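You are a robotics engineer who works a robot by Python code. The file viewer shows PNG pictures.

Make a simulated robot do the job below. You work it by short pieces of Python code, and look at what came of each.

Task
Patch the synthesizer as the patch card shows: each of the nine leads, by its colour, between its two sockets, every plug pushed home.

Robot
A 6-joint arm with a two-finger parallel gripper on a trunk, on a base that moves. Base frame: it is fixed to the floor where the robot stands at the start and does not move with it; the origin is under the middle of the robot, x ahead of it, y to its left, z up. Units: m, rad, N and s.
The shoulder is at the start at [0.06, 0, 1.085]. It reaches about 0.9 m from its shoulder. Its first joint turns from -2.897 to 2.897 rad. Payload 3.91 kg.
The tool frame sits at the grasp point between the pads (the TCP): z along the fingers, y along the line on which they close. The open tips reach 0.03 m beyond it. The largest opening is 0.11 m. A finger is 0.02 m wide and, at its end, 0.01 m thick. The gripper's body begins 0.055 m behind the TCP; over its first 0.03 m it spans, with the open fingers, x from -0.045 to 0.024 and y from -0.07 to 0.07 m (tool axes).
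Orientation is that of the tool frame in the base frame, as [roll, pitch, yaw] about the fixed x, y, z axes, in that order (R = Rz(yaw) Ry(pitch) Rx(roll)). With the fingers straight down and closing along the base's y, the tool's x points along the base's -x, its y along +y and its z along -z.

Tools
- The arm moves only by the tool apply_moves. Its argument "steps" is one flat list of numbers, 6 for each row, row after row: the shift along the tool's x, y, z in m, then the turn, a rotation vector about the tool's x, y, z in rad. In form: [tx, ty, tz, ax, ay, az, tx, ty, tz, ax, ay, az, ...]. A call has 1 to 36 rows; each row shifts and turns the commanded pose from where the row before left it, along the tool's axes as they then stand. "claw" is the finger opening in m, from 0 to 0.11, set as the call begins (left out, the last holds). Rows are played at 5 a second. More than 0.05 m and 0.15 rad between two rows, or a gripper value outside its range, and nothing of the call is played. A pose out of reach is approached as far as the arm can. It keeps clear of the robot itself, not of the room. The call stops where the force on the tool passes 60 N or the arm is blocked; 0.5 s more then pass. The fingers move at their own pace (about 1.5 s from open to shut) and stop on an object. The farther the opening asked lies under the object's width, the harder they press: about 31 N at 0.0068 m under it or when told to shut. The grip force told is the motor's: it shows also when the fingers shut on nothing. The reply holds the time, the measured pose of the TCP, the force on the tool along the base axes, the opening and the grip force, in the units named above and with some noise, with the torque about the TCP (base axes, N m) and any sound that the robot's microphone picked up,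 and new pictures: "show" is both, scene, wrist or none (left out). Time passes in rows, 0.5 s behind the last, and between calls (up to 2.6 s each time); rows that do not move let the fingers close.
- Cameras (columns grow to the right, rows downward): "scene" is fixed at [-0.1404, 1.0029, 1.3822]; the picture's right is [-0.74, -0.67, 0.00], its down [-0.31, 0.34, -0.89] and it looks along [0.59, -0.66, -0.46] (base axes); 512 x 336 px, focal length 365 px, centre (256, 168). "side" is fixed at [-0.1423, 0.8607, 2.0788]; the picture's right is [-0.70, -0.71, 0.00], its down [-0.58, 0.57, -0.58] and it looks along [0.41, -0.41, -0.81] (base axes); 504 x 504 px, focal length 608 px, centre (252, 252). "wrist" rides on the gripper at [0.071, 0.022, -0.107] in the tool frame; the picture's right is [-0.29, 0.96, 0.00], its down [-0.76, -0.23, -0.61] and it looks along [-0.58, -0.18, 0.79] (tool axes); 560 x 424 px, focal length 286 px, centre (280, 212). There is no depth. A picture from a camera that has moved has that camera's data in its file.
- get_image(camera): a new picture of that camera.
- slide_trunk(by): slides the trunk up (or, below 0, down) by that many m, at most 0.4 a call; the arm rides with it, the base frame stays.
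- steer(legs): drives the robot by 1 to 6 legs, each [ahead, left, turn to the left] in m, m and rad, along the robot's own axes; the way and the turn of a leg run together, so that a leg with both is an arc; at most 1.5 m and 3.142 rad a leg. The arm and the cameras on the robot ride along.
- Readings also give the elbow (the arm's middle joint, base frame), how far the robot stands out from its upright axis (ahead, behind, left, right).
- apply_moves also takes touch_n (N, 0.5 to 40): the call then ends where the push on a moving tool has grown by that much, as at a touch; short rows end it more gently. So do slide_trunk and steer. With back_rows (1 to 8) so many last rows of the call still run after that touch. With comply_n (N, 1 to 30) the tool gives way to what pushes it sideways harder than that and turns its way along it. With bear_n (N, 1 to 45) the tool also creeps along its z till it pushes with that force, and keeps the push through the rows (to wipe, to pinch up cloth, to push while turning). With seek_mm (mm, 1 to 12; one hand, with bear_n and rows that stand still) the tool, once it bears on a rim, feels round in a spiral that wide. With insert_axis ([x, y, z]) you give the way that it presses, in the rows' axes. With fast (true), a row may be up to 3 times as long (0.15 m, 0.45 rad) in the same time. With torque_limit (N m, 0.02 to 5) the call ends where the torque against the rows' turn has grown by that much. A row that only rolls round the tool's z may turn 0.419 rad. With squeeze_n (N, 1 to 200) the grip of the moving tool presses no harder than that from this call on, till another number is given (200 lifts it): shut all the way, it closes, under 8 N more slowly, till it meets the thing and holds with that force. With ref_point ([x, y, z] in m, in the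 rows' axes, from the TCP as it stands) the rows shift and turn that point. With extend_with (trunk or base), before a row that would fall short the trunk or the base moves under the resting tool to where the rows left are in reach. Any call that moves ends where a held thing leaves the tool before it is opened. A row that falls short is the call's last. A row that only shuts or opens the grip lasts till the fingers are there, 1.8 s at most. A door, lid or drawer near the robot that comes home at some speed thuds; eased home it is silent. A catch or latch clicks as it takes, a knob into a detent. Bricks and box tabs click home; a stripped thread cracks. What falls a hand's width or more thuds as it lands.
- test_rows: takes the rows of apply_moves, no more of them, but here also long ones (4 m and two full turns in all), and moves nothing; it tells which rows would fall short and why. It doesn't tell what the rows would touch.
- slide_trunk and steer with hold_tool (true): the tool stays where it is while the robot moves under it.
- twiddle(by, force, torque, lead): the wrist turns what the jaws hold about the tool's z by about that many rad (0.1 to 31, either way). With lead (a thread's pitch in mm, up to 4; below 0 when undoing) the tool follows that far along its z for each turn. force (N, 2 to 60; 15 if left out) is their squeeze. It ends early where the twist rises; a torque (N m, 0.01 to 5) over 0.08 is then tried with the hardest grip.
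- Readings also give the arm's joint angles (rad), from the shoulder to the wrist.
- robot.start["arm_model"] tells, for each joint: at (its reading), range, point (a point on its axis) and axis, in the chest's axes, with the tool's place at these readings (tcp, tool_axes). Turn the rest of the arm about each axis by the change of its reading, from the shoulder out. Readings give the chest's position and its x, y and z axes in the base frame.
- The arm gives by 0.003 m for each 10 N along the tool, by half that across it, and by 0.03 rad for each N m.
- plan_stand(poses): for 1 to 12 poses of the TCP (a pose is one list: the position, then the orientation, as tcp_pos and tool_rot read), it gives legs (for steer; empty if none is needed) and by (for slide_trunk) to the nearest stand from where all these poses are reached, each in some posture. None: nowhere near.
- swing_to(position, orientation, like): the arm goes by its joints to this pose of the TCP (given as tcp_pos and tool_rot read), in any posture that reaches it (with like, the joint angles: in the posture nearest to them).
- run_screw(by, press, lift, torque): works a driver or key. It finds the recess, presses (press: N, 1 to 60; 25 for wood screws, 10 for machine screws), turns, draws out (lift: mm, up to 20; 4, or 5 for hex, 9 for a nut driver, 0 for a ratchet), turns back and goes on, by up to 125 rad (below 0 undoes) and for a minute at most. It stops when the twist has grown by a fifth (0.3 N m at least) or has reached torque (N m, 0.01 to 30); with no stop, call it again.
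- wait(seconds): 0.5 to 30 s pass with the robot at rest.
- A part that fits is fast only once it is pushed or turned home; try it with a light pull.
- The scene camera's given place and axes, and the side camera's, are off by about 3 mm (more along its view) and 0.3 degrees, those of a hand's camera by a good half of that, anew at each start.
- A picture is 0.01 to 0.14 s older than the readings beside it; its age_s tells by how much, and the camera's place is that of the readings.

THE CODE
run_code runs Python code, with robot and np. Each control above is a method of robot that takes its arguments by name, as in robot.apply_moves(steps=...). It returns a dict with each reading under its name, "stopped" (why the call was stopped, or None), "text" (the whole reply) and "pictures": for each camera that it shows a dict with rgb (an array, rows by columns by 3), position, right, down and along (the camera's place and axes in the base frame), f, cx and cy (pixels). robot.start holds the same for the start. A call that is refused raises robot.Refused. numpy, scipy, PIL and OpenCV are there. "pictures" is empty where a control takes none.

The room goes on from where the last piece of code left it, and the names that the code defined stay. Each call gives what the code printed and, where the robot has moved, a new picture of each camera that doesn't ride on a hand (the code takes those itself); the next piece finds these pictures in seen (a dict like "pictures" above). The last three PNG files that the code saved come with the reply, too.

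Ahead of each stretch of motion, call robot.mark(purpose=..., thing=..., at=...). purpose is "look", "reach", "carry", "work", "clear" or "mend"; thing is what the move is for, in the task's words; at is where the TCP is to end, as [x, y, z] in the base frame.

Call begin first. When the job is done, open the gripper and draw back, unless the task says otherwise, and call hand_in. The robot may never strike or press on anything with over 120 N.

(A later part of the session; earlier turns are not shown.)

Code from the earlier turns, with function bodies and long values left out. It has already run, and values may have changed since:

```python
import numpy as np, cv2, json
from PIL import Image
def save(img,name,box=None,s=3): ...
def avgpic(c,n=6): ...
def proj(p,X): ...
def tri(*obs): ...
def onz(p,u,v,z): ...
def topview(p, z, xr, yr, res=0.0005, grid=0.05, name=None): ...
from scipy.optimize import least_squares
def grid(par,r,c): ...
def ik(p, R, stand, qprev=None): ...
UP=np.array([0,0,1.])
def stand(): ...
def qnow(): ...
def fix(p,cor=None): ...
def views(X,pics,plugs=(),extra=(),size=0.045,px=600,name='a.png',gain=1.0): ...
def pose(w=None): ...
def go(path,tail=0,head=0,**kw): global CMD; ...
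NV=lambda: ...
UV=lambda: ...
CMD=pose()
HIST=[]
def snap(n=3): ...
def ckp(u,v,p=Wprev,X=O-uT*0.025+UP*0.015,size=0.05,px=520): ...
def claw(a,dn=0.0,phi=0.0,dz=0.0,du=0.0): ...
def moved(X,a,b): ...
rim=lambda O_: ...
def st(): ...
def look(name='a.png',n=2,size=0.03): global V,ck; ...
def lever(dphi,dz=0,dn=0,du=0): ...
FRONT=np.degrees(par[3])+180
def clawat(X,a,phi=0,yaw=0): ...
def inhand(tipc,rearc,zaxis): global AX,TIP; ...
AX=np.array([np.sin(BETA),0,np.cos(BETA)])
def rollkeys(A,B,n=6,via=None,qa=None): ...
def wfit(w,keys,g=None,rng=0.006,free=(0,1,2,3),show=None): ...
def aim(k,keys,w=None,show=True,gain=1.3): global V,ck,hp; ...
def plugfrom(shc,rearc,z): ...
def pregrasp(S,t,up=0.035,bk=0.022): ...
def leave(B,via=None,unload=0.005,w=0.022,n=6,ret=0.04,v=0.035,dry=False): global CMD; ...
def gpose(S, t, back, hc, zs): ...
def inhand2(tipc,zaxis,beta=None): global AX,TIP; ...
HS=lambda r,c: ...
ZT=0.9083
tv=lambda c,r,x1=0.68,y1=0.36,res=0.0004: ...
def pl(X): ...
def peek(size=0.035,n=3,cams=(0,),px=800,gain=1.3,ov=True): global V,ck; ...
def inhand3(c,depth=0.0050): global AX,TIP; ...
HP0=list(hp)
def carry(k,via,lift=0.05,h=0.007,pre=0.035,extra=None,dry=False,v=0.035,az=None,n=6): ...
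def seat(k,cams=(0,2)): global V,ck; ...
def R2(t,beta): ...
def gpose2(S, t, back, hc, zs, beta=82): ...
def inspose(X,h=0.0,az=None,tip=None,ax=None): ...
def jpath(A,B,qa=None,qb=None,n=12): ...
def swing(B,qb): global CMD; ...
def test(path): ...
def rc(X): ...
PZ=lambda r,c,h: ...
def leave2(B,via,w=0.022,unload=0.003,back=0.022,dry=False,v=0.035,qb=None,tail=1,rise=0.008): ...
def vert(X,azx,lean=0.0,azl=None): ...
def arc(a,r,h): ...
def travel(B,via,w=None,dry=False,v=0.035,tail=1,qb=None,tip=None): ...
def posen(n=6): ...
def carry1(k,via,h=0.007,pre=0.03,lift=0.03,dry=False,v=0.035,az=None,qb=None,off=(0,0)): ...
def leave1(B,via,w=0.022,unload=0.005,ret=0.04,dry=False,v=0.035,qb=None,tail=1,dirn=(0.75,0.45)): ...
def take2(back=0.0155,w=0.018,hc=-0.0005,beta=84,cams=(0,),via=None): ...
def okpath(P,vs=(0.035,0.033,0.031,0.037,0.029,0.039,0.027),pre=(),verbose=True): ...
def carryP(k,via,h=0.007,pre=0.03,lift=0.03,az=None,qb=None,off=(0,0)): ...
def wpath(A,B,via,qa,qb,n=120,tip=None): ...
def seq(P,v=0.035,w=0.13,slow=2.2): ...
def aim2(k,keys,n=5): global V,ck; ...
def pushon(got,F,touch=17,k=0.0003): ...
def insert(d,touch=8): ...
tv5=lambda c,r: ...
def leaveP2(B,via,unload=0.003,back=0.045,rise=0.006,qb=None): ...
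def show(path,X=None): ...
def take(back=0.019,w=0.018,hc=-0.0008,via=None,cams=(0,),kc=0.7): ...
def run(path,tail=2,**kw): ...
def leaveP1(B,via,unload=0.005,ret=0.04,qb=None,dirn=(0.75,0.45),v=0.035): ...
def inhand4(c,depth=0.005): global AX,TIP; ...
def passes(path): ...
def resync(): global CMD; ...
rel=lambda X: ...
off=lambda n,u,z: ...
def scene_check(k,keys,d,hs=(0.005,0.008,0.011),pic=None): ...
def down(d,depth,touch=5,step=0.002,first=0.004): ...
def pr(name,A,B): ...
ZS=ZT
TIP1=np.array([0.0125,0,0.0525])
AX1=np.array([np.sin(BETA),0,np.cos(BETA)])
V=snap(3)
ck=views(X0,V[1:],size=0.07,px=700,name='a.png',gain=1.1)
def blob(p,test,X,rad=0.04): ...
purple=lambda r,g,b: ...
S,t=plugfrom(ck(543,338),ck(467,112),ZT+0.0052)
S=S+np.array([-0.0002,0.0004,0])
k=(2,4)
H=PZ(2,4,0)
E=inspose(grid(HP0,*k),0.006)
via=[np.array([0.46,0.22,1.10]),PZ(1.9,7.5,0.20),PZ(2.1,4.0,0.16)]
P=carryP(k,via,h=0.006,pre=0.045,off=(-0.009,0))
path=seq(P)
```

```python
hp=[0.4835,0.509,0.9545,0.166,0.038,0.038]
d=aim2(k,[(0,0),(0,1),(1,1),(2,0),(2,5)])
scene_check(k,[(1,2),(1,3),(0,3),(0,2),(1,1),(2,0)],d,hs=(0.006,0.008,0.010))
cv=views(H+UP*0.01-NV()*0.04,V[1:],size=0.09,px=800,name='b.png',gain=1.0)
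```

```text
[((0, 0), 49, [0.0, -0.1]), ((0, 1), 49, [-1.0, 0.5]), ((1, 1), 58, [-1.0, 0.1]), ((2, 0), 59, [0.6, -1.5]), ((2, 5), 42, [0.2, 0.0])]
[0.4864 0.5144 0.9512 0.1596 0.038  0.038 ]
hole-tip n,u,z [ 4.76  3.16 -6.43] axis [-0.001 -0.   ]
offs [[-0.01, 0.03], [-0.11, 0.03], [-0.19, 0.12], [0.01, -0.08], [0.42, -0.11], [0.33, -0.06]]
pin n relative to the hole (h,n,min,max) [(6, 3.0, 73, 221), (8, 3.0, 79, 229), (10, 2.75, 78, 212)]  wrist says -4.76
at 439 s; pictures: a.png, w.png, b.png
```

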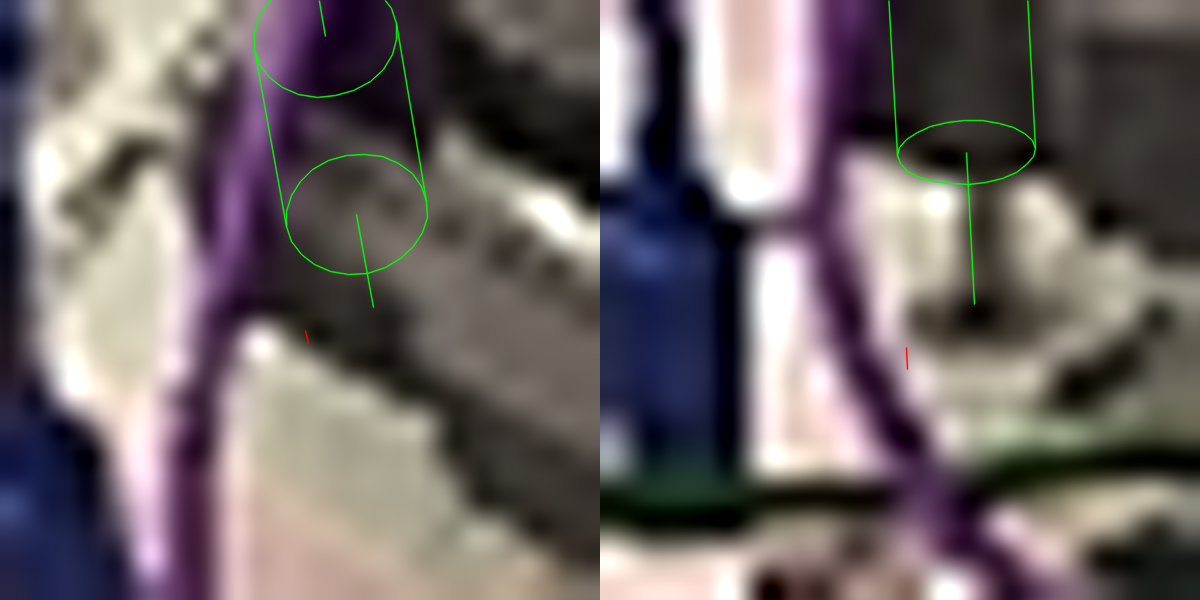

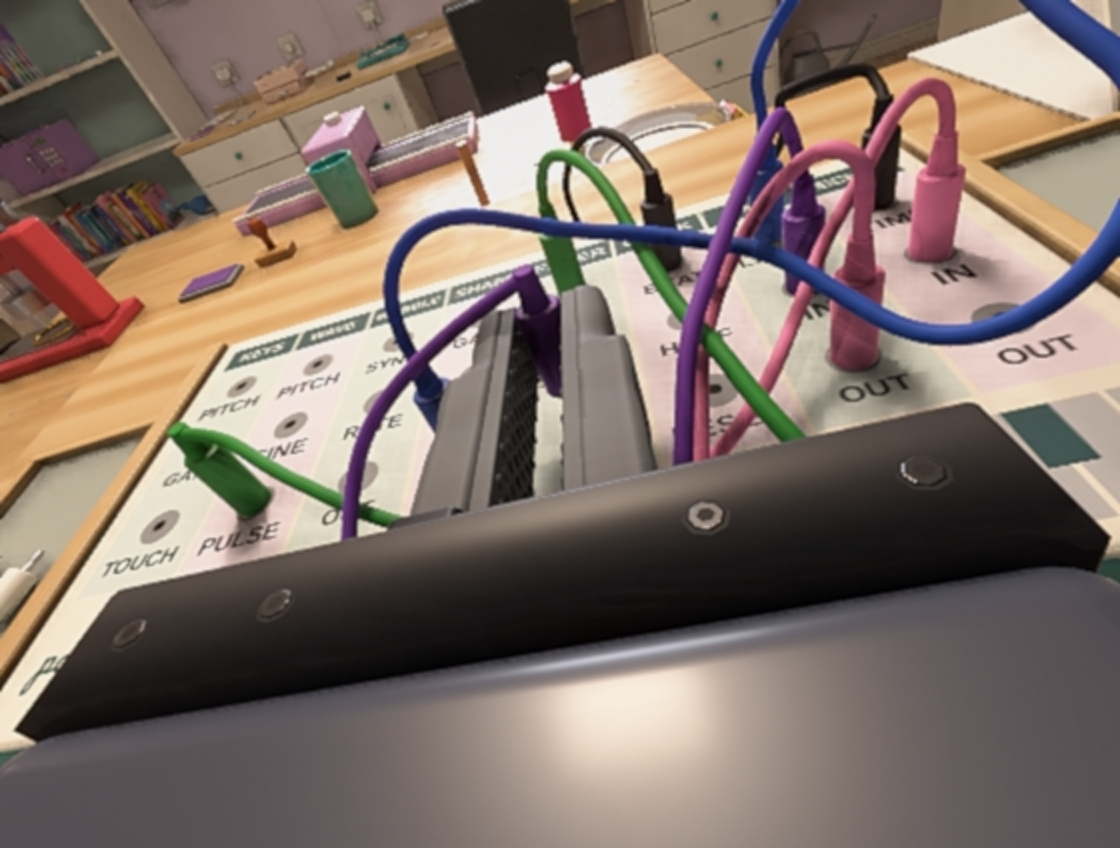

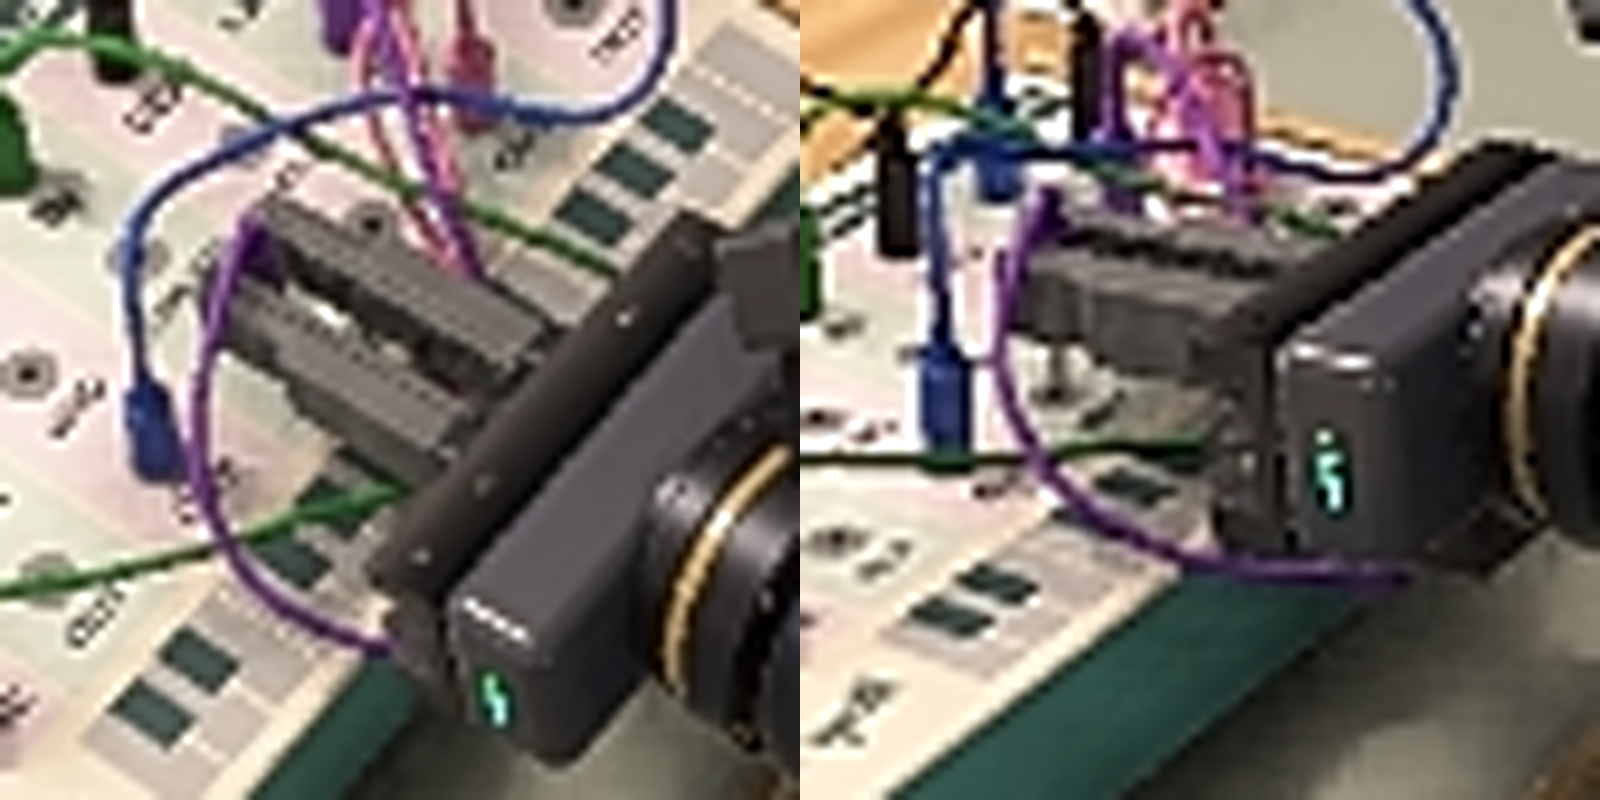

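```python
hp=[0.4835,0.509,0.9545,0.166,0.038,0.038]
def socktiles(w,keys,g,half=14,s=14,name='a.png'):
    f=fix(w); ims=[]; org=[]
    for kk in keys:
        uv=proj(f,grid(g,*kk)); x0=int(round(uv[0]))-half; y0=int(round(uv[1]))-half
        im=np.array(Image.fromarray(w['rgb']).crop((x0,y0,x0+2*half,y0+2*half)).resize((2*half*s,)*2,Image.BICUBIC))
        c=((uv-[x0,y0])*s).round().astype(int); cv2.drawMarker(im,tuple(int(v) for v in c),(255,0,0),cv2.MARKER_CROSS,12,1); cv2.putText(im,str(kk),(5,20),0,0.6,(255,0,0),1); ims.append(im); org.append((x0,y0))
    Image.fromarray(np.hstack(ims)).save(name)
    return lambda u,v:np.array(org[int(u//(2*half*s))])+np.array([u%(2*half*s),v])/s
keys=[(0,0),(0,1),(1,1),(2,0),(2,5)]
ct=socktiles(V[0],keys,hp)
```

```text
at 439 s; pictures: a.png
```

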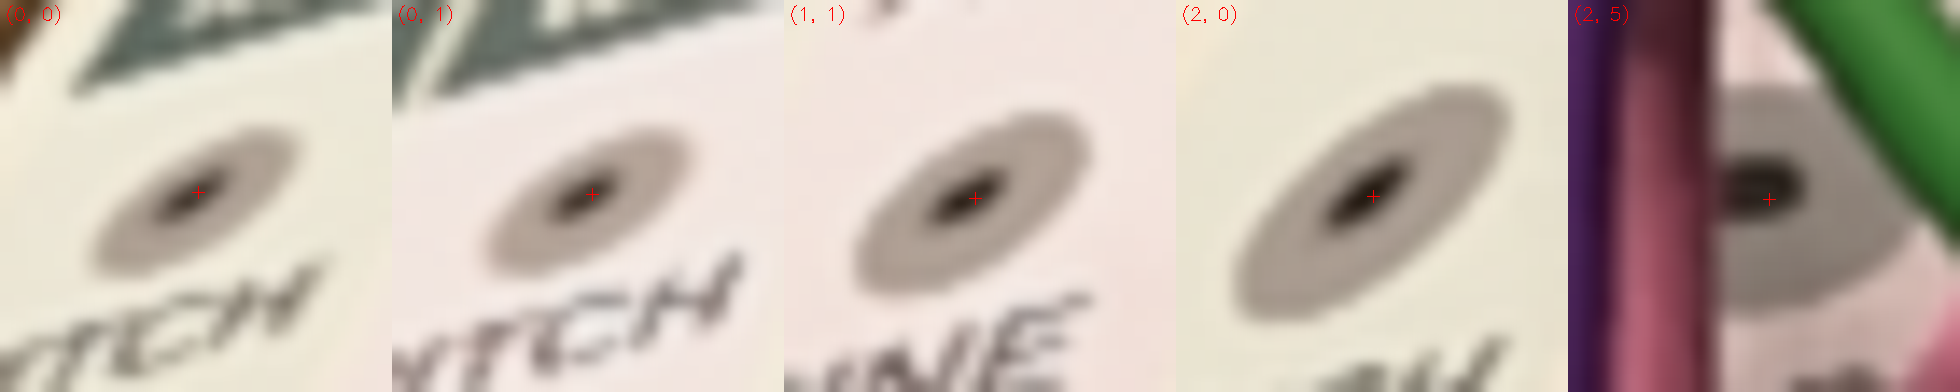

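```python
def mfit(w,obs,g,free=(0,1,2,3),wz=0.0):
    f=fix(w); g=list(g)
    def gg(x):
        h=list(g)
        for i,j in enumerate(free): h[j]=x[i]
        return h
    res=lambda x:np.concatenate([proj(f,grid(gg(x),*kk))-uv for kk,uv in obs])
    f_=least_squares(res,[g[j] for j in free],x_scale=0.001); h=gg(f_.x)
    p_,R_=pose(w); dd=grid(h,*k)-(p_+R_@TIP)
    print(np.round(h[:4],4),np.round(f_.fun,1),'hole-tip',np.round([dd@NV()*1e3,dd@UV()*1e3,dd[2]*1e3],2),'right %.2f'%(dd@fix(V[2])['right']*1e3)); return h,dd
obs=list(zip(keys,[ct(195,202),ct(589,202),ct(972,204),ct(1371,203),ct(1754,197)]))
mfit(V[0],obs,hp); mfit(V[0],obs,hp,free=(0,1,3)); h_,d=mfit(V[0],obs,[*hp[:2],0.954,*hp[3:]],free=(0,1,3))
scene_check(k,[(1,2),(1,3),(0,3),(0,2),(1,1),(2,0)],d,hs=(0.006,0.008,0.010))
```

```text
[0.484  0.5097 0.954  0.17  ] [-0.1 -0.1 -0.1 -0.1  0.   0.   0.2 -0.   0.   0.1] hole-tip [ 1.8  -1.52 -3.61] right -0.68
[0.4835 0.5093 0.9545 0.1684] [-0.3 -0.4 -0.3 -0.3 -0.2 -0.2 -0.4 -0.1  0.6  0. ] hole-tip [ 1.24 -1.75 -3.09] right -0.09
[0.484  0.5097 0.954  0.1699] [-0.1 -0.1 -0.2 -0.1 -0.   0.   0.2 -0.   0.1  0.1] hole-tip [ 1.77 -1.53 -3.59] right -0.66
offs [[-0.01, 0.03], [-0.11, 0.03], [-0.19, 0.12], [0.01, -0.08], [0.42, -0.11], [0.33, -0.06]]
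pin n relative to the hole (h,n,min,max) [(6, -0.75, 85, 206), (8, -0.75, 78, 214), (10, -0.75, 73, 229)]  wrist says -1.77
at 439 s; pictures: none, as the robot has not moved
```

```python
d=NV()*0.0012+UV()*-0.0015+UP*-0.0036
robot.mark(purpose='work',thing='purple lead, push plug into FILTER OUT',at=[float(x) for x in CMD[0]+d-UP*0.0135])
r,ok=insert(d); print(ok)
seat(k)
```

```text
rows 8 ok True qend [-0.67  0.16  2.01  0.88 -0.68  2.45] min|q6| 0.66 maxstep [0.01 0.   0.   0.01 0.01 0.01]
t 441.1 tcp [0.4234, 0.4752, 0.9849] F [-1.4, 0.2, 2.1] M [0.01, -0.01, 0.02] w 0.0107 ff 30.7 q [-0.665, 0.141, 0.0, 2.004, 0.89, -0.667, 2.429] stop stopped in row 7: the force on the tool changed by as much as was asked; the commanded pose now lies on the row's line, as far along as the tool got
  >> ["joints allow a turn about the tool's z of: [0.524, -5.411]", "stopped in row 7: the force on the tool changed by as much as was asked; the commanded pose now lies on the row's line, as far along as the tool got"]
  err mm [-0.1 -0.1  6.5] rot [ 0.002 -0.002  0.003]
depth -0.9
False
at 441 s; pictures: scene, side, a.png
```

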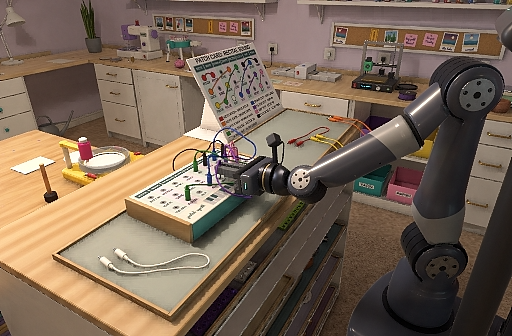

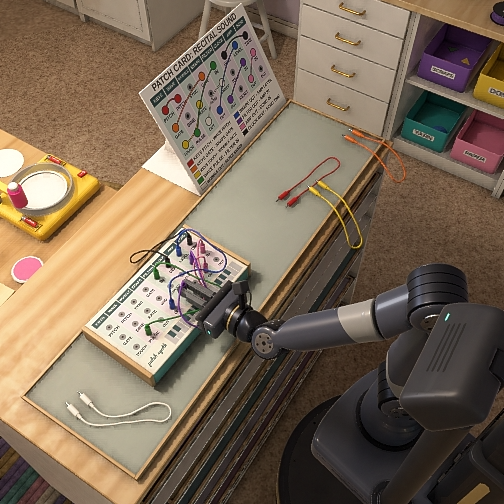

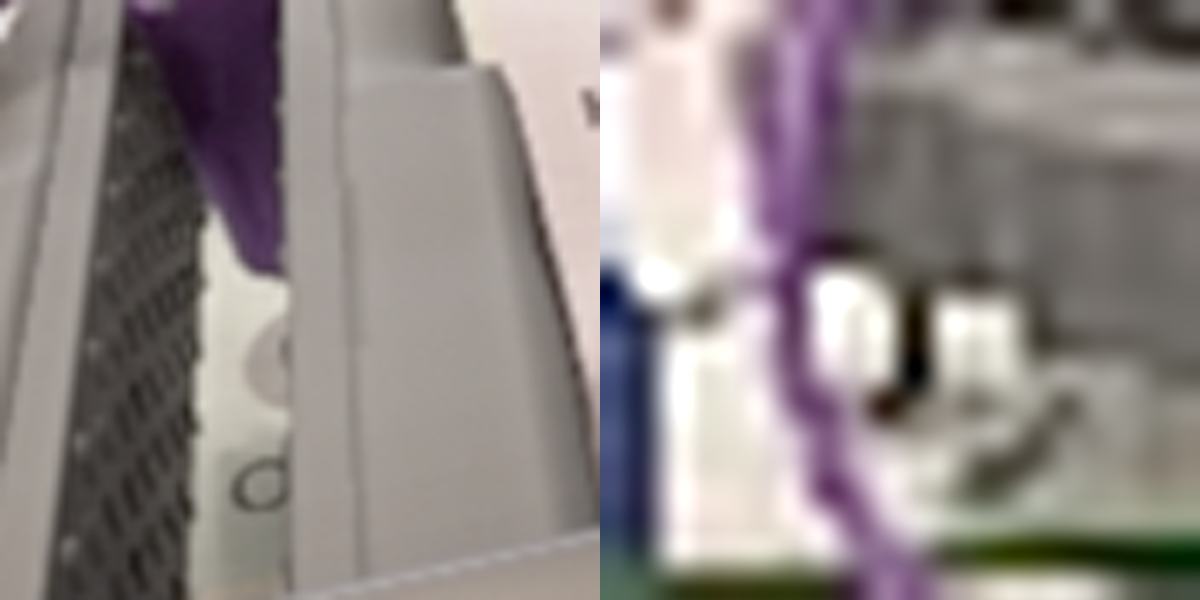

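```python
V=snap(5); hp=list(h_)
ct=socktiles(V[0],keys,hp)
p_,R_=pose(V[0]); dd=grid(hp,*k)-(p_+R_@TIP); print(np.round([dd@NV()*1e3,dd@UV()*1e3,dd[2]*1e3],2),'CMD-pose',np.round((CMD[0]-p_)*1e3,2))
scene_check(k,[(1,2),(1,3),(0,3),(0,2),(1,1),(2,0)],dd,hs=(0.004,0.006,0.008))
print(r['text'])
```

```text
[ 0.73  3.05 -0.96] CMD-pose [0. 0. 0.]
offs [[-0.01, 0.03], [-0.12, 0.02], [-0.19, 0.13], [0.01, -0.09], [0.42, -0.11], [0.32, -0.06]]
pin n relative to the hole (h,n,min,max) [(4, 0.0, 5, 219), (6, 0.0, 6, 231), (8, -0.25, 16, 225)]  wrist says -0.73
time_s: 441.1
tcp_pos: [0.4234, 0.4752, 0.9849]
tool_rot: [-3.125, -1.47, 0.148]
contact_force: [-1.4, 0.2, 2.1]
moment: [0.01, -0.01, 0.02]
width: 0.0107
finger_force: 30.7
joint angles: [-0.665, 0.141, 0.0, 2.004, 0.89, -0.667, 2.429]
elbow: [0.0148, 0.2814, 1.212]
joints allow a turn about the tool's z of: [0.524, -5.411]
trunk travel left (down, up): [-0.29, 0.3]
robot x, y, heading: [-0.0604, 0.2622, 0.006]
stands out: [0.52, 0.296, 0.296, 0.296]
chest position: [-0.0624, 0.2637, 0.851]
chest axes: [[1.0, 0.003, 0.0], [-0.003, 1.0, -0.0008], [0.0, 0.0008, 1.0]]
stopped in row 7: the force on the tool changed by as much as was asked; the commanded pose now lies on the row's line, as far along as the tool got
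at 441 s; pictures: a.png
```

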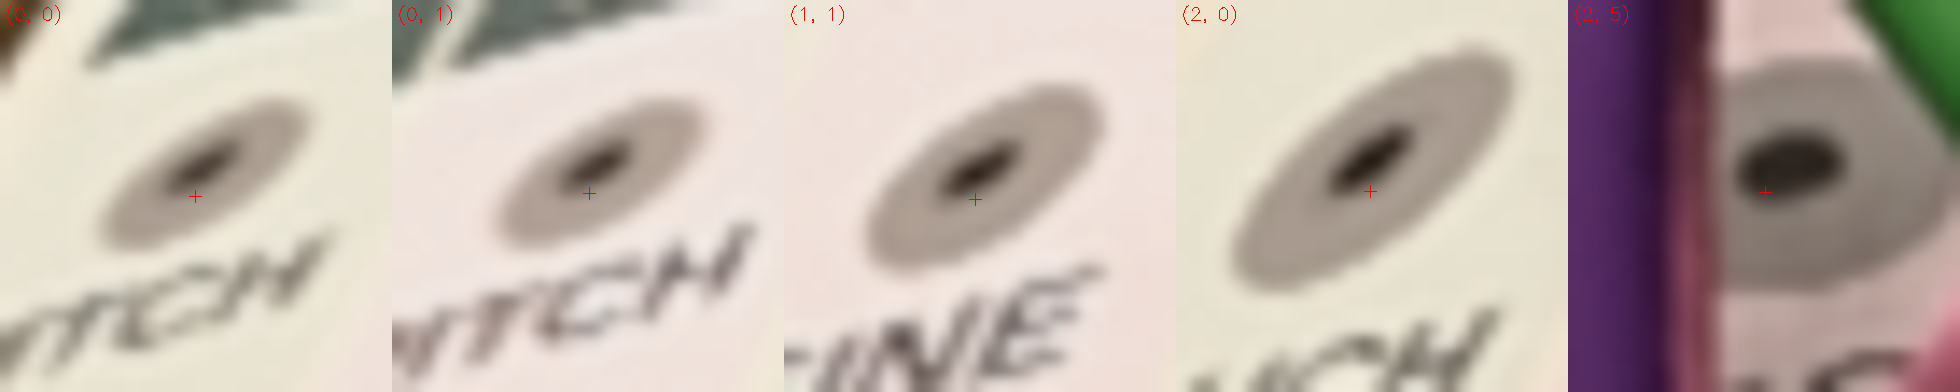

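```python
obs=list(zip(keys,[ct(205,175),ct(601,174),ct(985,178),ct(1373,169),ct(1792,174)]))
h_,d=mfit(V[0],obs,hp); mfit(V[0],obs,hp,free=(0,1,3))
scene_check(k,[(1,2),(1,3),(0,3),(0,2),(1,1),(2,0)],d,hs=(0.004,0.006,0.008))
p_,R_=pose(V[0]); ck=views(H+UP*0.012,V,size=0.025,px=600,name='a.png',gain=1.0,plugs=[(p_+R_@(TIP-AX*0.0135),R_@AX)],extra=[([grid(h_,*k),grid(h_,*k)+UP*0.002],(255,0,0))])
```

```text
[0.4838 0.5084 0.9551 0.1655] [-0.  -0.  -0.1 -0.1 -0.1  0.   0.1  0.   0.   0. ] hole-tip [0.33 1.94 0.11] right -1.33
[0.4849 0.5091 0.954  0.169 ] [ 0.3  0.6  0.2  0.5  0.4  0.5  1.2  0.3 -1.1  0.1] hole-tip [ 1.52  2.43 -0.96] right -2.59
offs [[-0.01, 0.03], [-0.12, 0.02], [-0.19, 0.13], [0.01, -0.09], [0.42, -0.11], [0.32, -0.06]]
pin n relative to the hole (h,n,min,max) [(4, -0.75, 3, 226), (6, -1.0, 9, 238), (8, -1.0, 8, 242)]  wrist says -0.33
at 441 s; pictures: a.png
```

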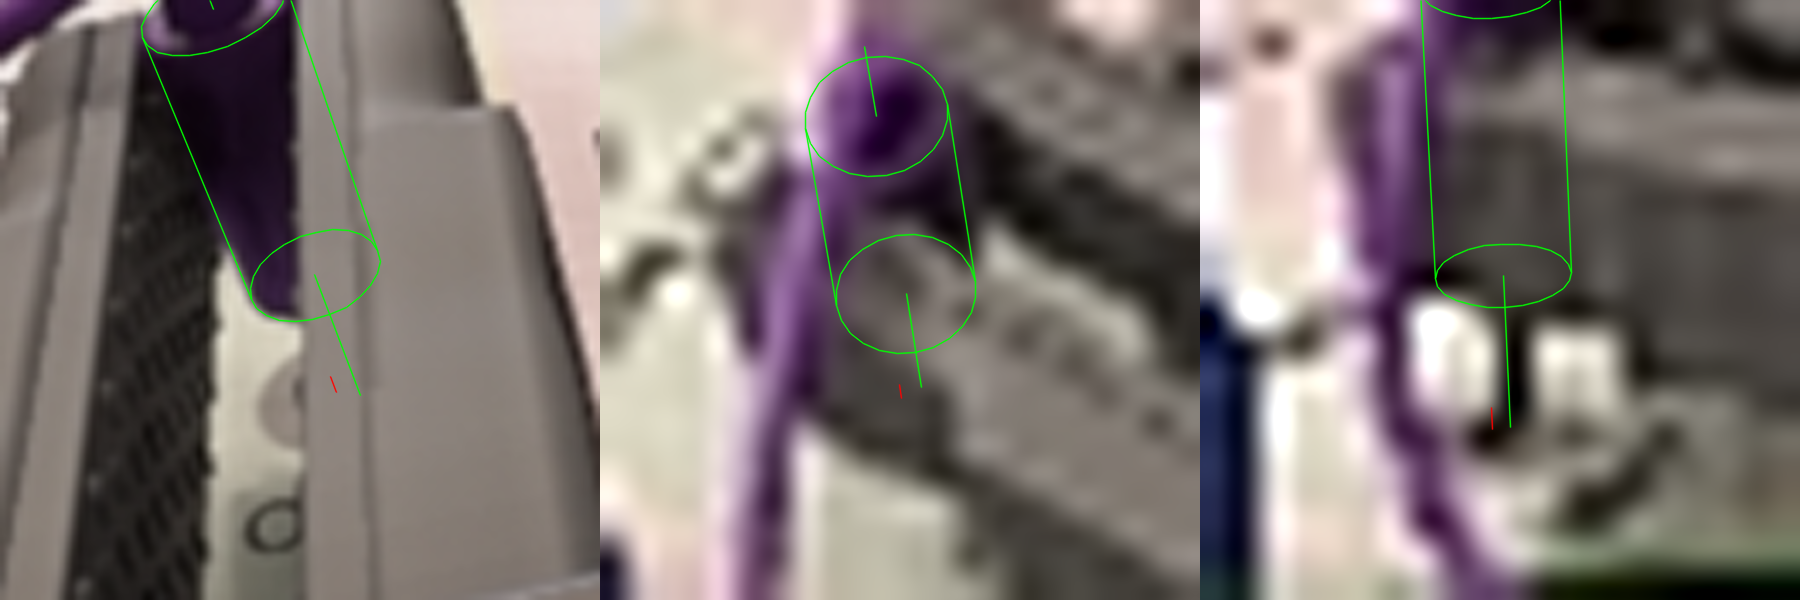

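```python
robot.mark(purpose='mend',thing='purple lead, push plug into FILTER OUT',at=[float(x) for x in CMD[0]+UV()*0.002-UP*0.0135])
z0=pose()[0][2]; p0,R0=CMD; dl=NV()*0.0008+UV()*0.0023
path=[CMD,(p0+dl*0.4+UP*0.0012,R0),(p0+dl+UP*0.0012,R0)]+[(p0+dl-UP*z,R0) for z in (0.0,0.002,0.004,0.006,0.008)]
r=go(path,tail=0,touch_n=7); got=z0-pose()[0][2]; print('depth',got*1e3)
if got>0.003:
    F=np.array(r['contact_force'])*[1,1,0]; r,ok=pushon(got,F*(np.linalg.norm(F)>1.5),k=0.00025); print(ok)
seat(k)
```

```text
rows 7 ok True qend [-0.67  0.17  2.01  0.87 -0.69  2.46] min|q6| 0.67 maxstep [0.01 0.   0.   0.01 0.   0.01]
t 442.9 tcp [0.4237, 0.4787, 0.9778] F [-0.4, -2.6, 4.5] M [-0.08, -0.04, -0.06] w 0.0107 ff 30.9 q [-0.675, 0.168, 0.0, 2.009, 0.874, -0.702, 2.452] stop None
  >> ["joints allow a turn about the tool's z of: [0.524, -5.411]"]
  err mm [-0.6  1.2  0.4] rot [-0.005 -0.005 -0.004]
depth 7.583578449115058
rows 7 ok True qend [-0.67  0.19  2.03  0.83 -0.72  2.51] min|q6| 0.70 maxstep [0.   0.   0.   0.01 0.   0.02]
t 444.5 tcp [0.4231, 0.4796, 0.9715] F [-0.5, 2.1, 17.2] M [0.09, -0.23, 0.0] w 0.0107 ff 30.8 q [-0.674, 0.188, 0.0, 2.025, 0.827, -0.735, 2.51] stop None
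  >> ["joints allow a turn about the tool's z of: [0.524, -5.411]", 'heard: snap']
  err mm [-0.3  2.1  5.7] rot [ 0.001 -0.02  -0.002]
depth 14.7
True
at 445 s; pictures: scene, side, a.png
```

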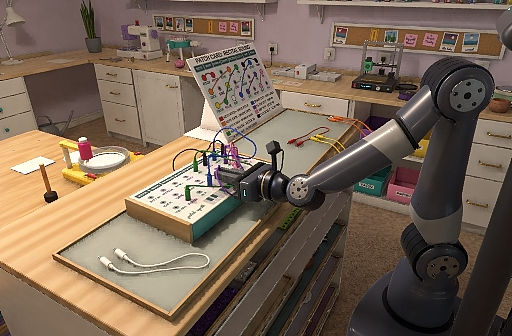

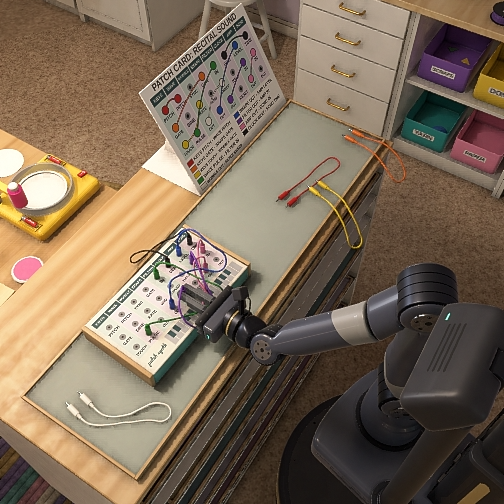

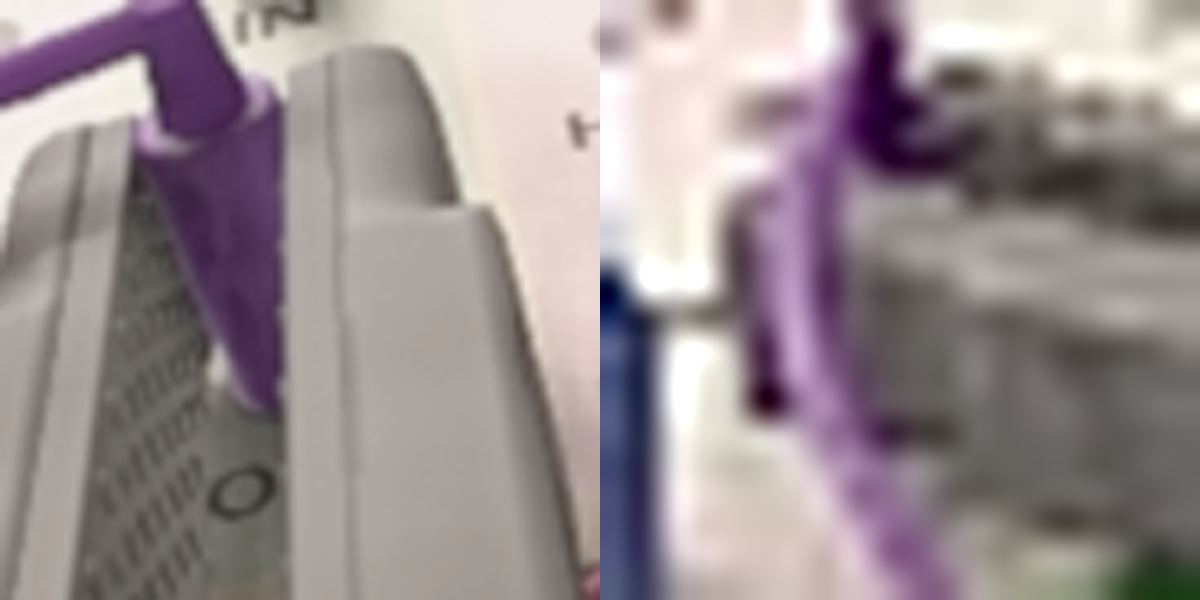

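```python
V=snap(5); save(V[0]['rgb'],'w.png',None,2)
ck=views(np.array([0.405,0.788,ZT+0.005]),V[1:],size=0.05,px=700,name='a.png',gain=0.9)
topview(fix(V[1]),ZT+0.005,(0.22,0.56),(0.45,0.88),name='t.png')
```

```text
at 445 s; pictures: w.png, a.png, t.png
```

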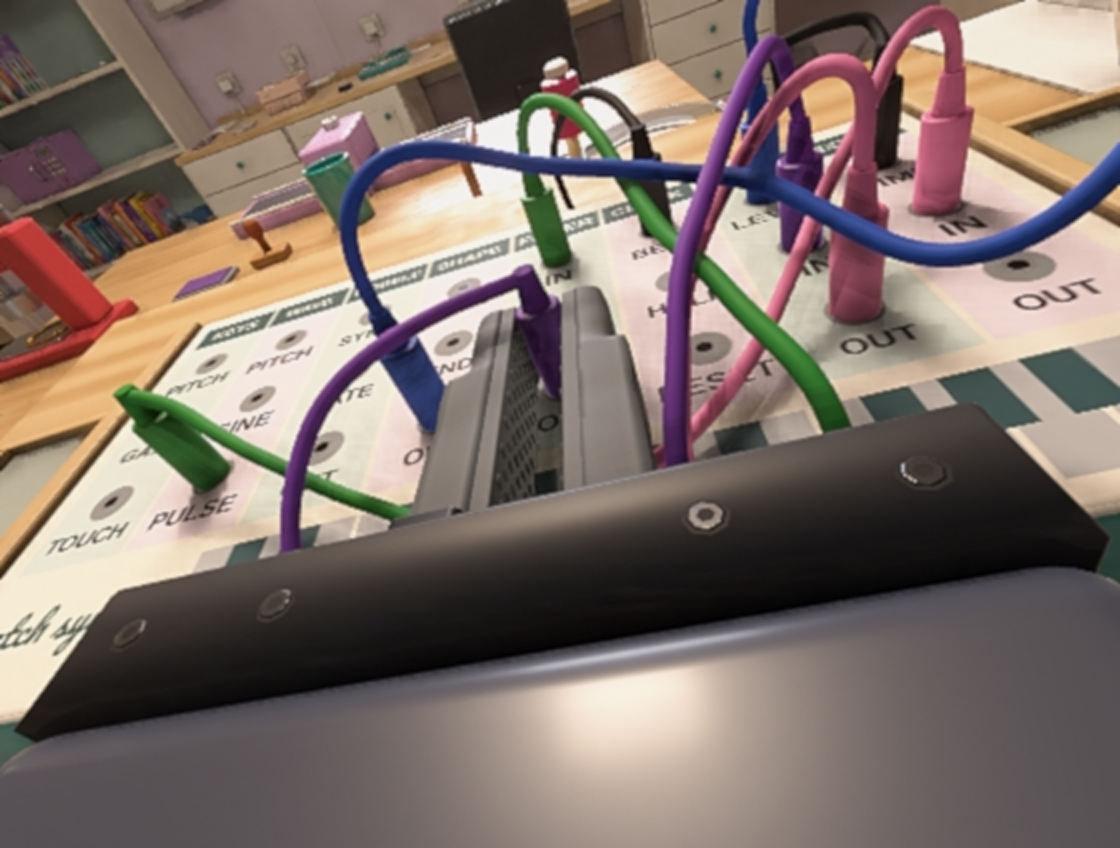

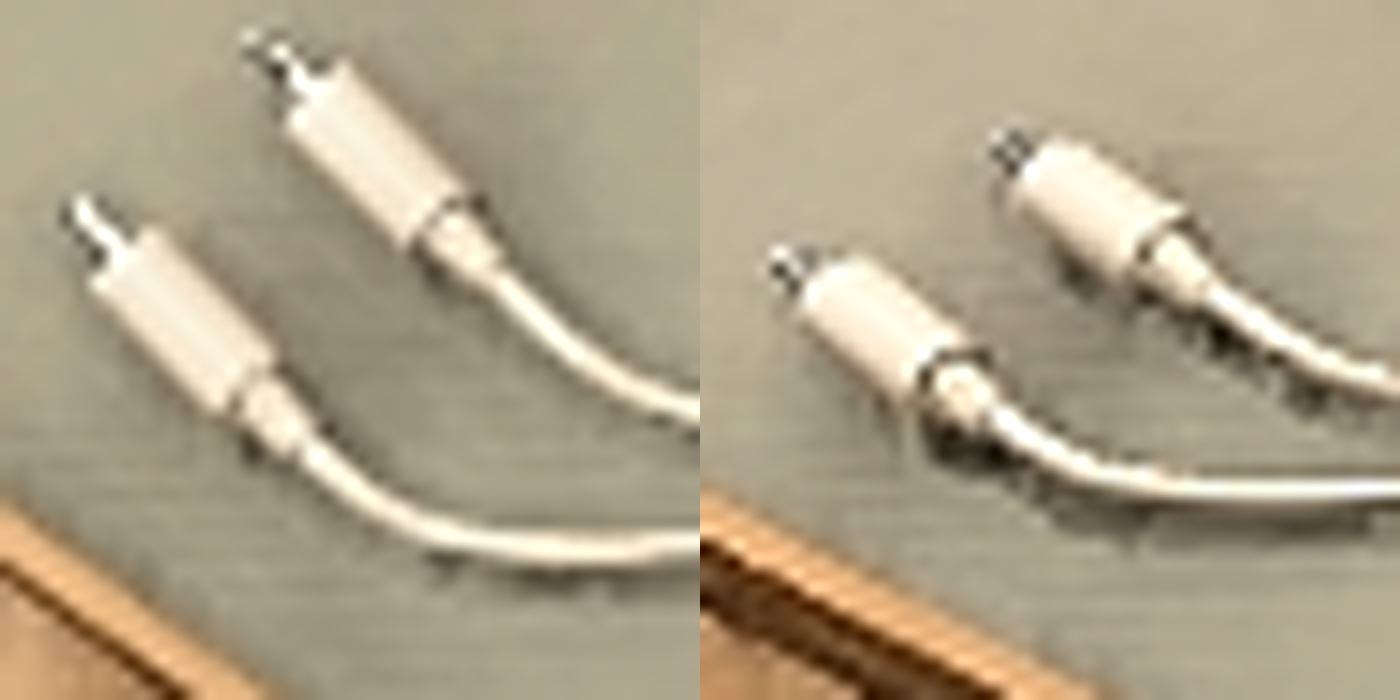

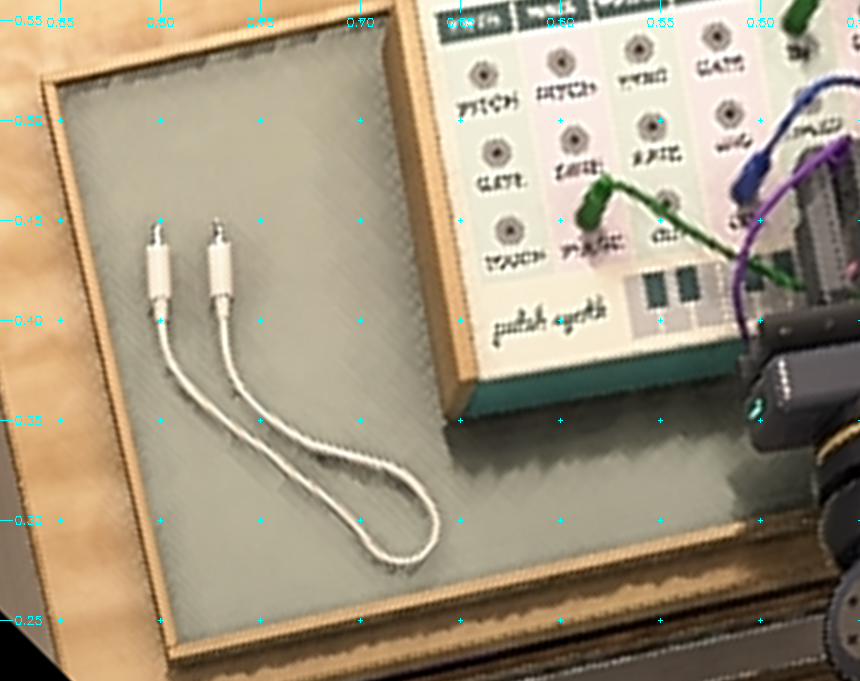

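```python
S,t=plugfrom(ck(316,93),ck(438,222),ZT+0.0052); print(tri(ck(316,93),ck(1050,172)),tri(ck(438,222),ck(1160,243)))
S=S+np.array([0.0015,-0.001,0]); ZS=ZT
B=gpose(S,t,0.034,0.026,ZS); st_=stand(); print(qnow(),[np.round(q,2) for q in ik(*B,st_)],robot.start['arm_model']['range'])
for da in (-45,-60,-75,-90):
    E=inspose(grid(HP0,1,4),0.007,az=FRONT+da,tip=TIP1,ax=AX1); print(da,[np.round(q,2).tolist() for q in ik(*E,st_)])
via=[PZ(3.0,4.0,0.11),PZ(1.8,0.5,0.15),np.array([0.42,0.77,1.05])]
path=leaveP2(B,via,unload=0.006,back=0.04,rise=0.008); print(len(path)); show(path)
```

```text
S [0.4376 0.7704 0.9135] az 2.0 len 25.9
(array([0.4368, 0.7703, 0.9151]), [0.0002, 0.0002]) (array([0.4094, 0.7696, 0.9181]), [0.0003, 0.0003])
[-0.674  0.188  2.025  0.827 -0.735  2.51 ] [array([-1.14,  0.72,  0.94, -0.88,  1.15, -1.8 ]), array([-1.14,  0.72,  0.94,  2.26, -1.15,  1.34])] [[-2.86234, 2.86234], [-1.46608, 2.05949], [0.0, 0.0], [0.03491, 2.6529], [-2.86234, 2.86234], [-2.00713, 2.00713], [-3.00197, 3.00197]]
-45 [[-0.7, 0.49, 1.03, -0.65, 1.46, 1.35], [-0.7, 0.49, 1.03, 2.5, -1.46, -1.79]]
-60 [[-0.71, 0.61, 0.86, -0.67, 1.67, 1.53], [-0.71, 0.61, 0.86, 2.47, -1.67, -1.61]]
-75 [[-0.7, 0.74, 0.65, -0.67, 1.89, 1.68], [-0.7, 0.74, 0.65, 2.47, -1.89, -1.46]]
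-90 [[-0.67, 0.89, 0.38, -0.68, 2.12, 1.8], [-0.67, 0.89, 0.38, 2.46, -2.12, -1.34]]
18
rows 17 ok True qend [-1.14  0.72  0.94  2.26 -1.15  1.34] min|q6| 0.71 maxstep [0.06 0.08 0.12 0.14 0.04 0.11]
[[ 0.19  0.18  0.14  0.05  0.13  0.26  0.41  0.57  0.7 ]
 [ 0.83  0.85  0.89  1.13  1.38  1.59  1.79  2.    2.22]
 [-0.74 -0.71 -0.72 -0.8  -0.88 -0.94 -1.   -1.07 -1.14]
 [ 2.51  2.49  2.46  2.26  2.06  1.89  1.73  1.55  1.37]]
[[1.9, 4.1, 8.1], [1.9, 4.1, 14.1], [2.3, 4.1, 17.5], [2.8, 3.7, 63.9], [2.5, 2.3, 100.1], [2.2, 0.6, 108.5], [1.9, -1.2, 95.5], [1.7, -2.7, 58.8], [1.7, -3.5, 0.0]]
body low [-28, -22, -18, 23, 60, 75, 73, 51, 12]
every row is in reach
at 445 s; pictures: scene, side
```

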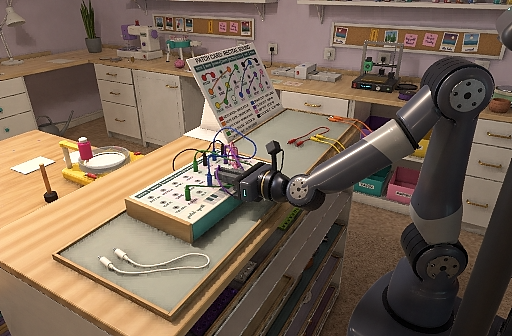

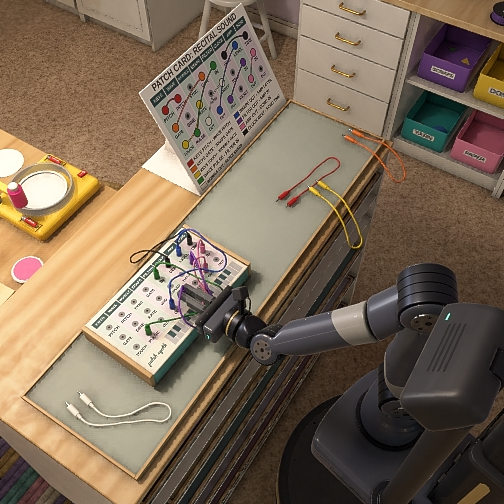

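```python
via=[PZ(3.1,4.0,0.13),PZ(2.0,0.5,0.16),np.array([0.415,0.77,1.05])]
path=leaveP2(B,via,unload=0.006,back=0.04,rise=0.008); print(len(path)); show(path)
if passes(path):
    robot.mark(purpose='reach',thing='white lead, first plug',at=[float(x) for x in B[0]])
    r=run(path,tail=1,claw=0.021)
    peek(gain=0.95)
```

```text
19
rows 18 ok True qend [-1.14  0.72  0.94  2.26 -1.15  1.34] min|q6| 0.71 maxstep [0.06 0.08 0.11 0.12 0.04 0.1 ]
[[ 0.19  0.18  0.14  0.04  0.08  0.2   0.34  0.5   0.65  0.72]
 [ 0.83  0.85  0.89  1.09  1.32  1.53  1.72  1.92  2.13  2.26]
 [-0.74 -0.71 -0.72 -0.79 -0.86 -0.92 -0.98 -1.05 -1.11 -1.15]
 [ 2.51  2.49  2.46  2.29  2.1   1.94  1.78  1.62  1.45  1.34]]
[[1.9, 4.1, 8.1], [1.9, 4.1, 14.1], [2.3, 4.1, 17.3], [2.9, 3.8, 62.2], [2.7, 2.6, 105.5], [2.4, 1.0, 118.3], [2.1, -0.6, 108.8], [1.9, -2.2, 79.6], [1.8, -3.3, 28.0], [1.8, -3.5, -12.7]]
body low [-28, -22, -19, 21, 63, 82, 82, 65, 31, 4]
every row is in reach
rows 18 ok True qend [-1.14  0.72  0.94  2.26 -1.15  1.34] min|q6| 0.71 maxstep [0.06 0.08 0.11 0.12 0.04 0.1 ]
t 448.8 tcp [0.3879, 0.7689, 0.9554] F [0.5, 0.6, 0.8] M [0.03, 0.02, -0.02] w 0.0203 ff 0.0 q [-1.138, 0.716, 0.0, 0.949, 2.257, -1.152, 1.346] stop None
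  >> ["joints allow a turn about the tool's z of: [1.571, -4.363]"]
  err mm [ 0.1  1.1 -5.5] rot [-0.01  -0.001 -0.001]
corner [-33.9   0.9  20.5]
at 449 s; pictures: scene, side, a.png
```

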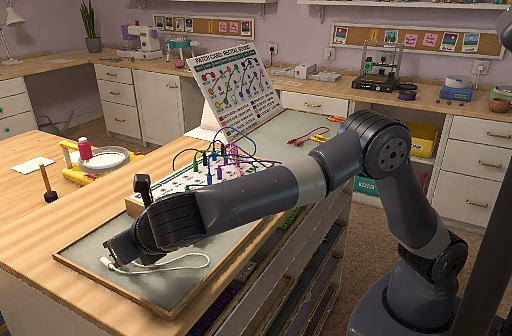

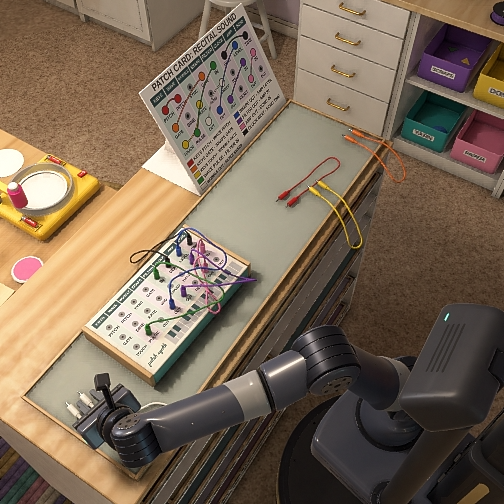

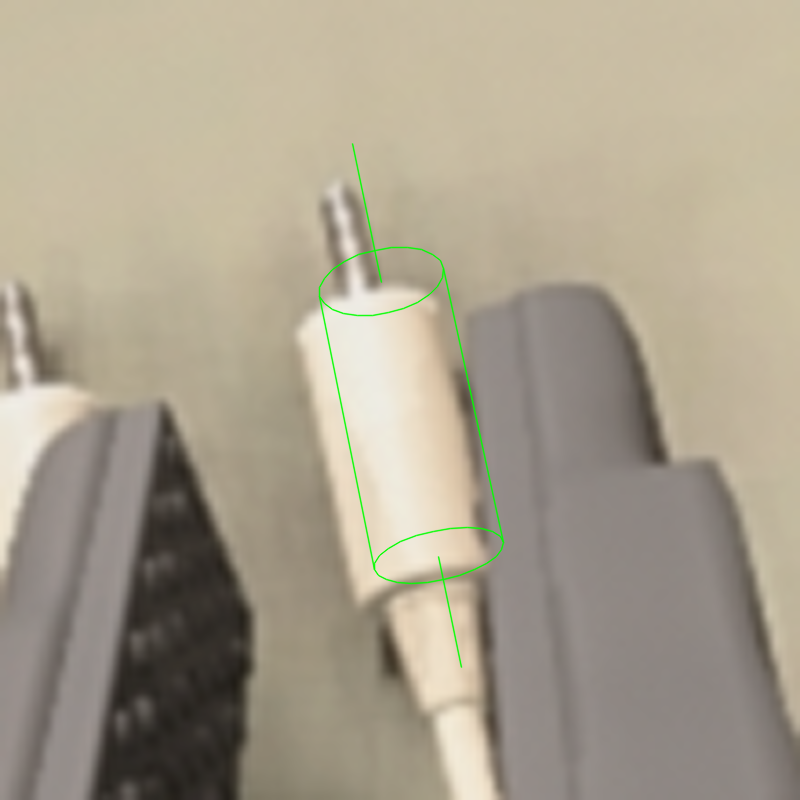

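```python
S,t=plugfrom(ck(368,320),ck(423,592),ZT+0.0052)
print(onz(*ck(336,186),ZT+0.0052))
robot.mark(purpose='reach',thing='white lead, first plug',at=[float(x) for x in gpose(S,t,0.019,-0.0008,ZS)[0]])
take(back=0.019,w=0.018,hc=0.0)
```

```text
S [0.4359 0.7711 0.9135] az 1.9 len 25.6
[0.4494 0.772  0.9135]
offset [ 0.1  1.1 -5.5]
rows 5 ok True qend [-1.12  0.74  0.96  2.25 -1.11  1.36] min|q6| 1.11 maxstep [0.01 0.01 0.01 0.01 0.01 0.01]
t 450.1 tcp [0.3997, 0.7701, 0.9343] F [0.6, -0.5, 0.8] M [0.04, 0.02, 0.02] w 0.0178 ff 0.1 q [-1.119, 0.747, 0.0, 0.956, 2.251, -1.114, 1.365] stop None
  >> ["joints allow a turn about the tool's z of: [1.571, -4.363]"]
  err mm [ 1.2  1.5 -2.2] rot [-0.007  0.002  0.001]
t 450.8 tcp [0.3996, 0.77, 0.9347] F [-0.3, 0.8, -1.8] M [-0.02, -0.02, -0.01] w 0.011 ff 30.7 q [-1.119, 0.747, 0.0, 0.956, 2.251, -1.115, 1.363] stop None
  >> ['mean force: [-0.14, -0.02, 0.15]', "joints allow a turn about the tool's z of: [1.571, -4.363]"]
corner [-18.   -0.4   2.1]
at 451 s; pictures: scene, side, a.png
```

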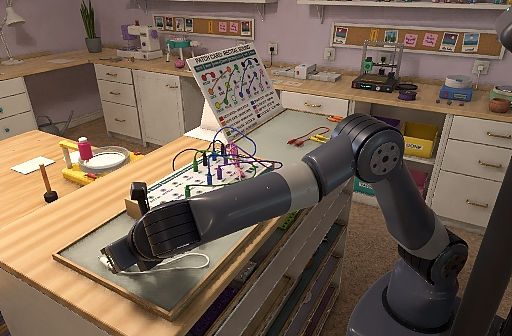

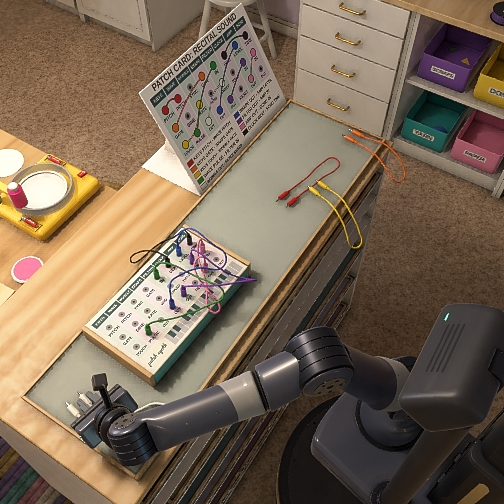

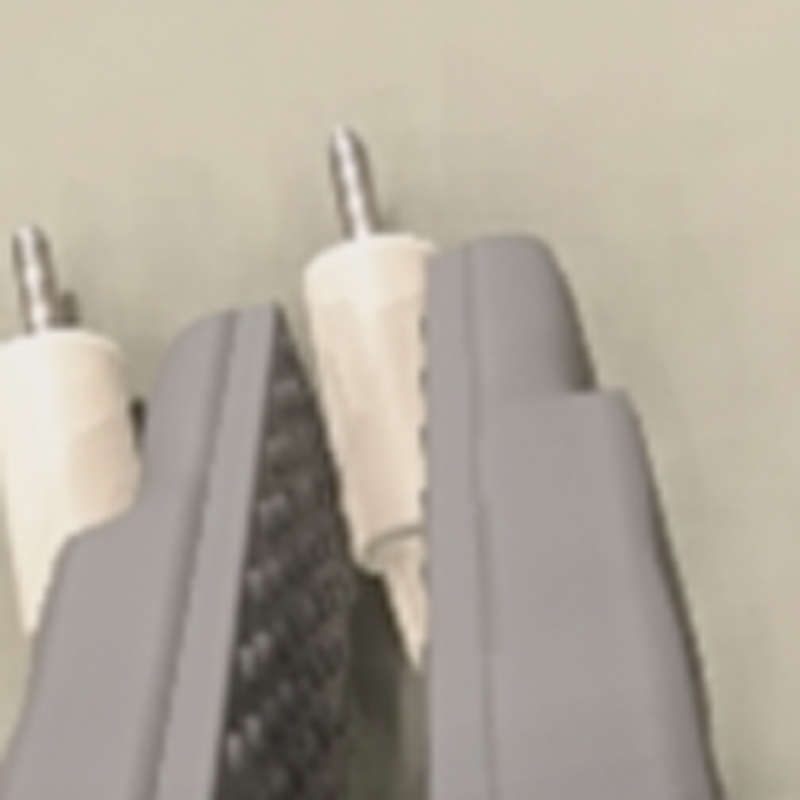

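```python
cands=[v for v in HIST if np.linalg.norm(v[0]['tool'][0]-np.array([0.4462,0.1839,0.9346]))<0.004]; print(len(cands))
wp=cands[-1][0]['rgb']; ww=avgpic('wrist',8)['rgb']
box=(235,115,305,215); s=9
ims=[np.array(Image.fromarray(a).crop(box).resize((70*s,100*s),Image.BICUBIC)) for a in (wp,ww)]
im=np.hstack(ims)
for y in range(0,900,50): cv2.line(im,(0,y),(15,y),(255,0,0),1); cv2.line(im,(630,y),(645,y),(255,0,0),1)
Image.fromarray(im).save('b.png')
```

```text
1
at 451 s; pictures: b.png
```

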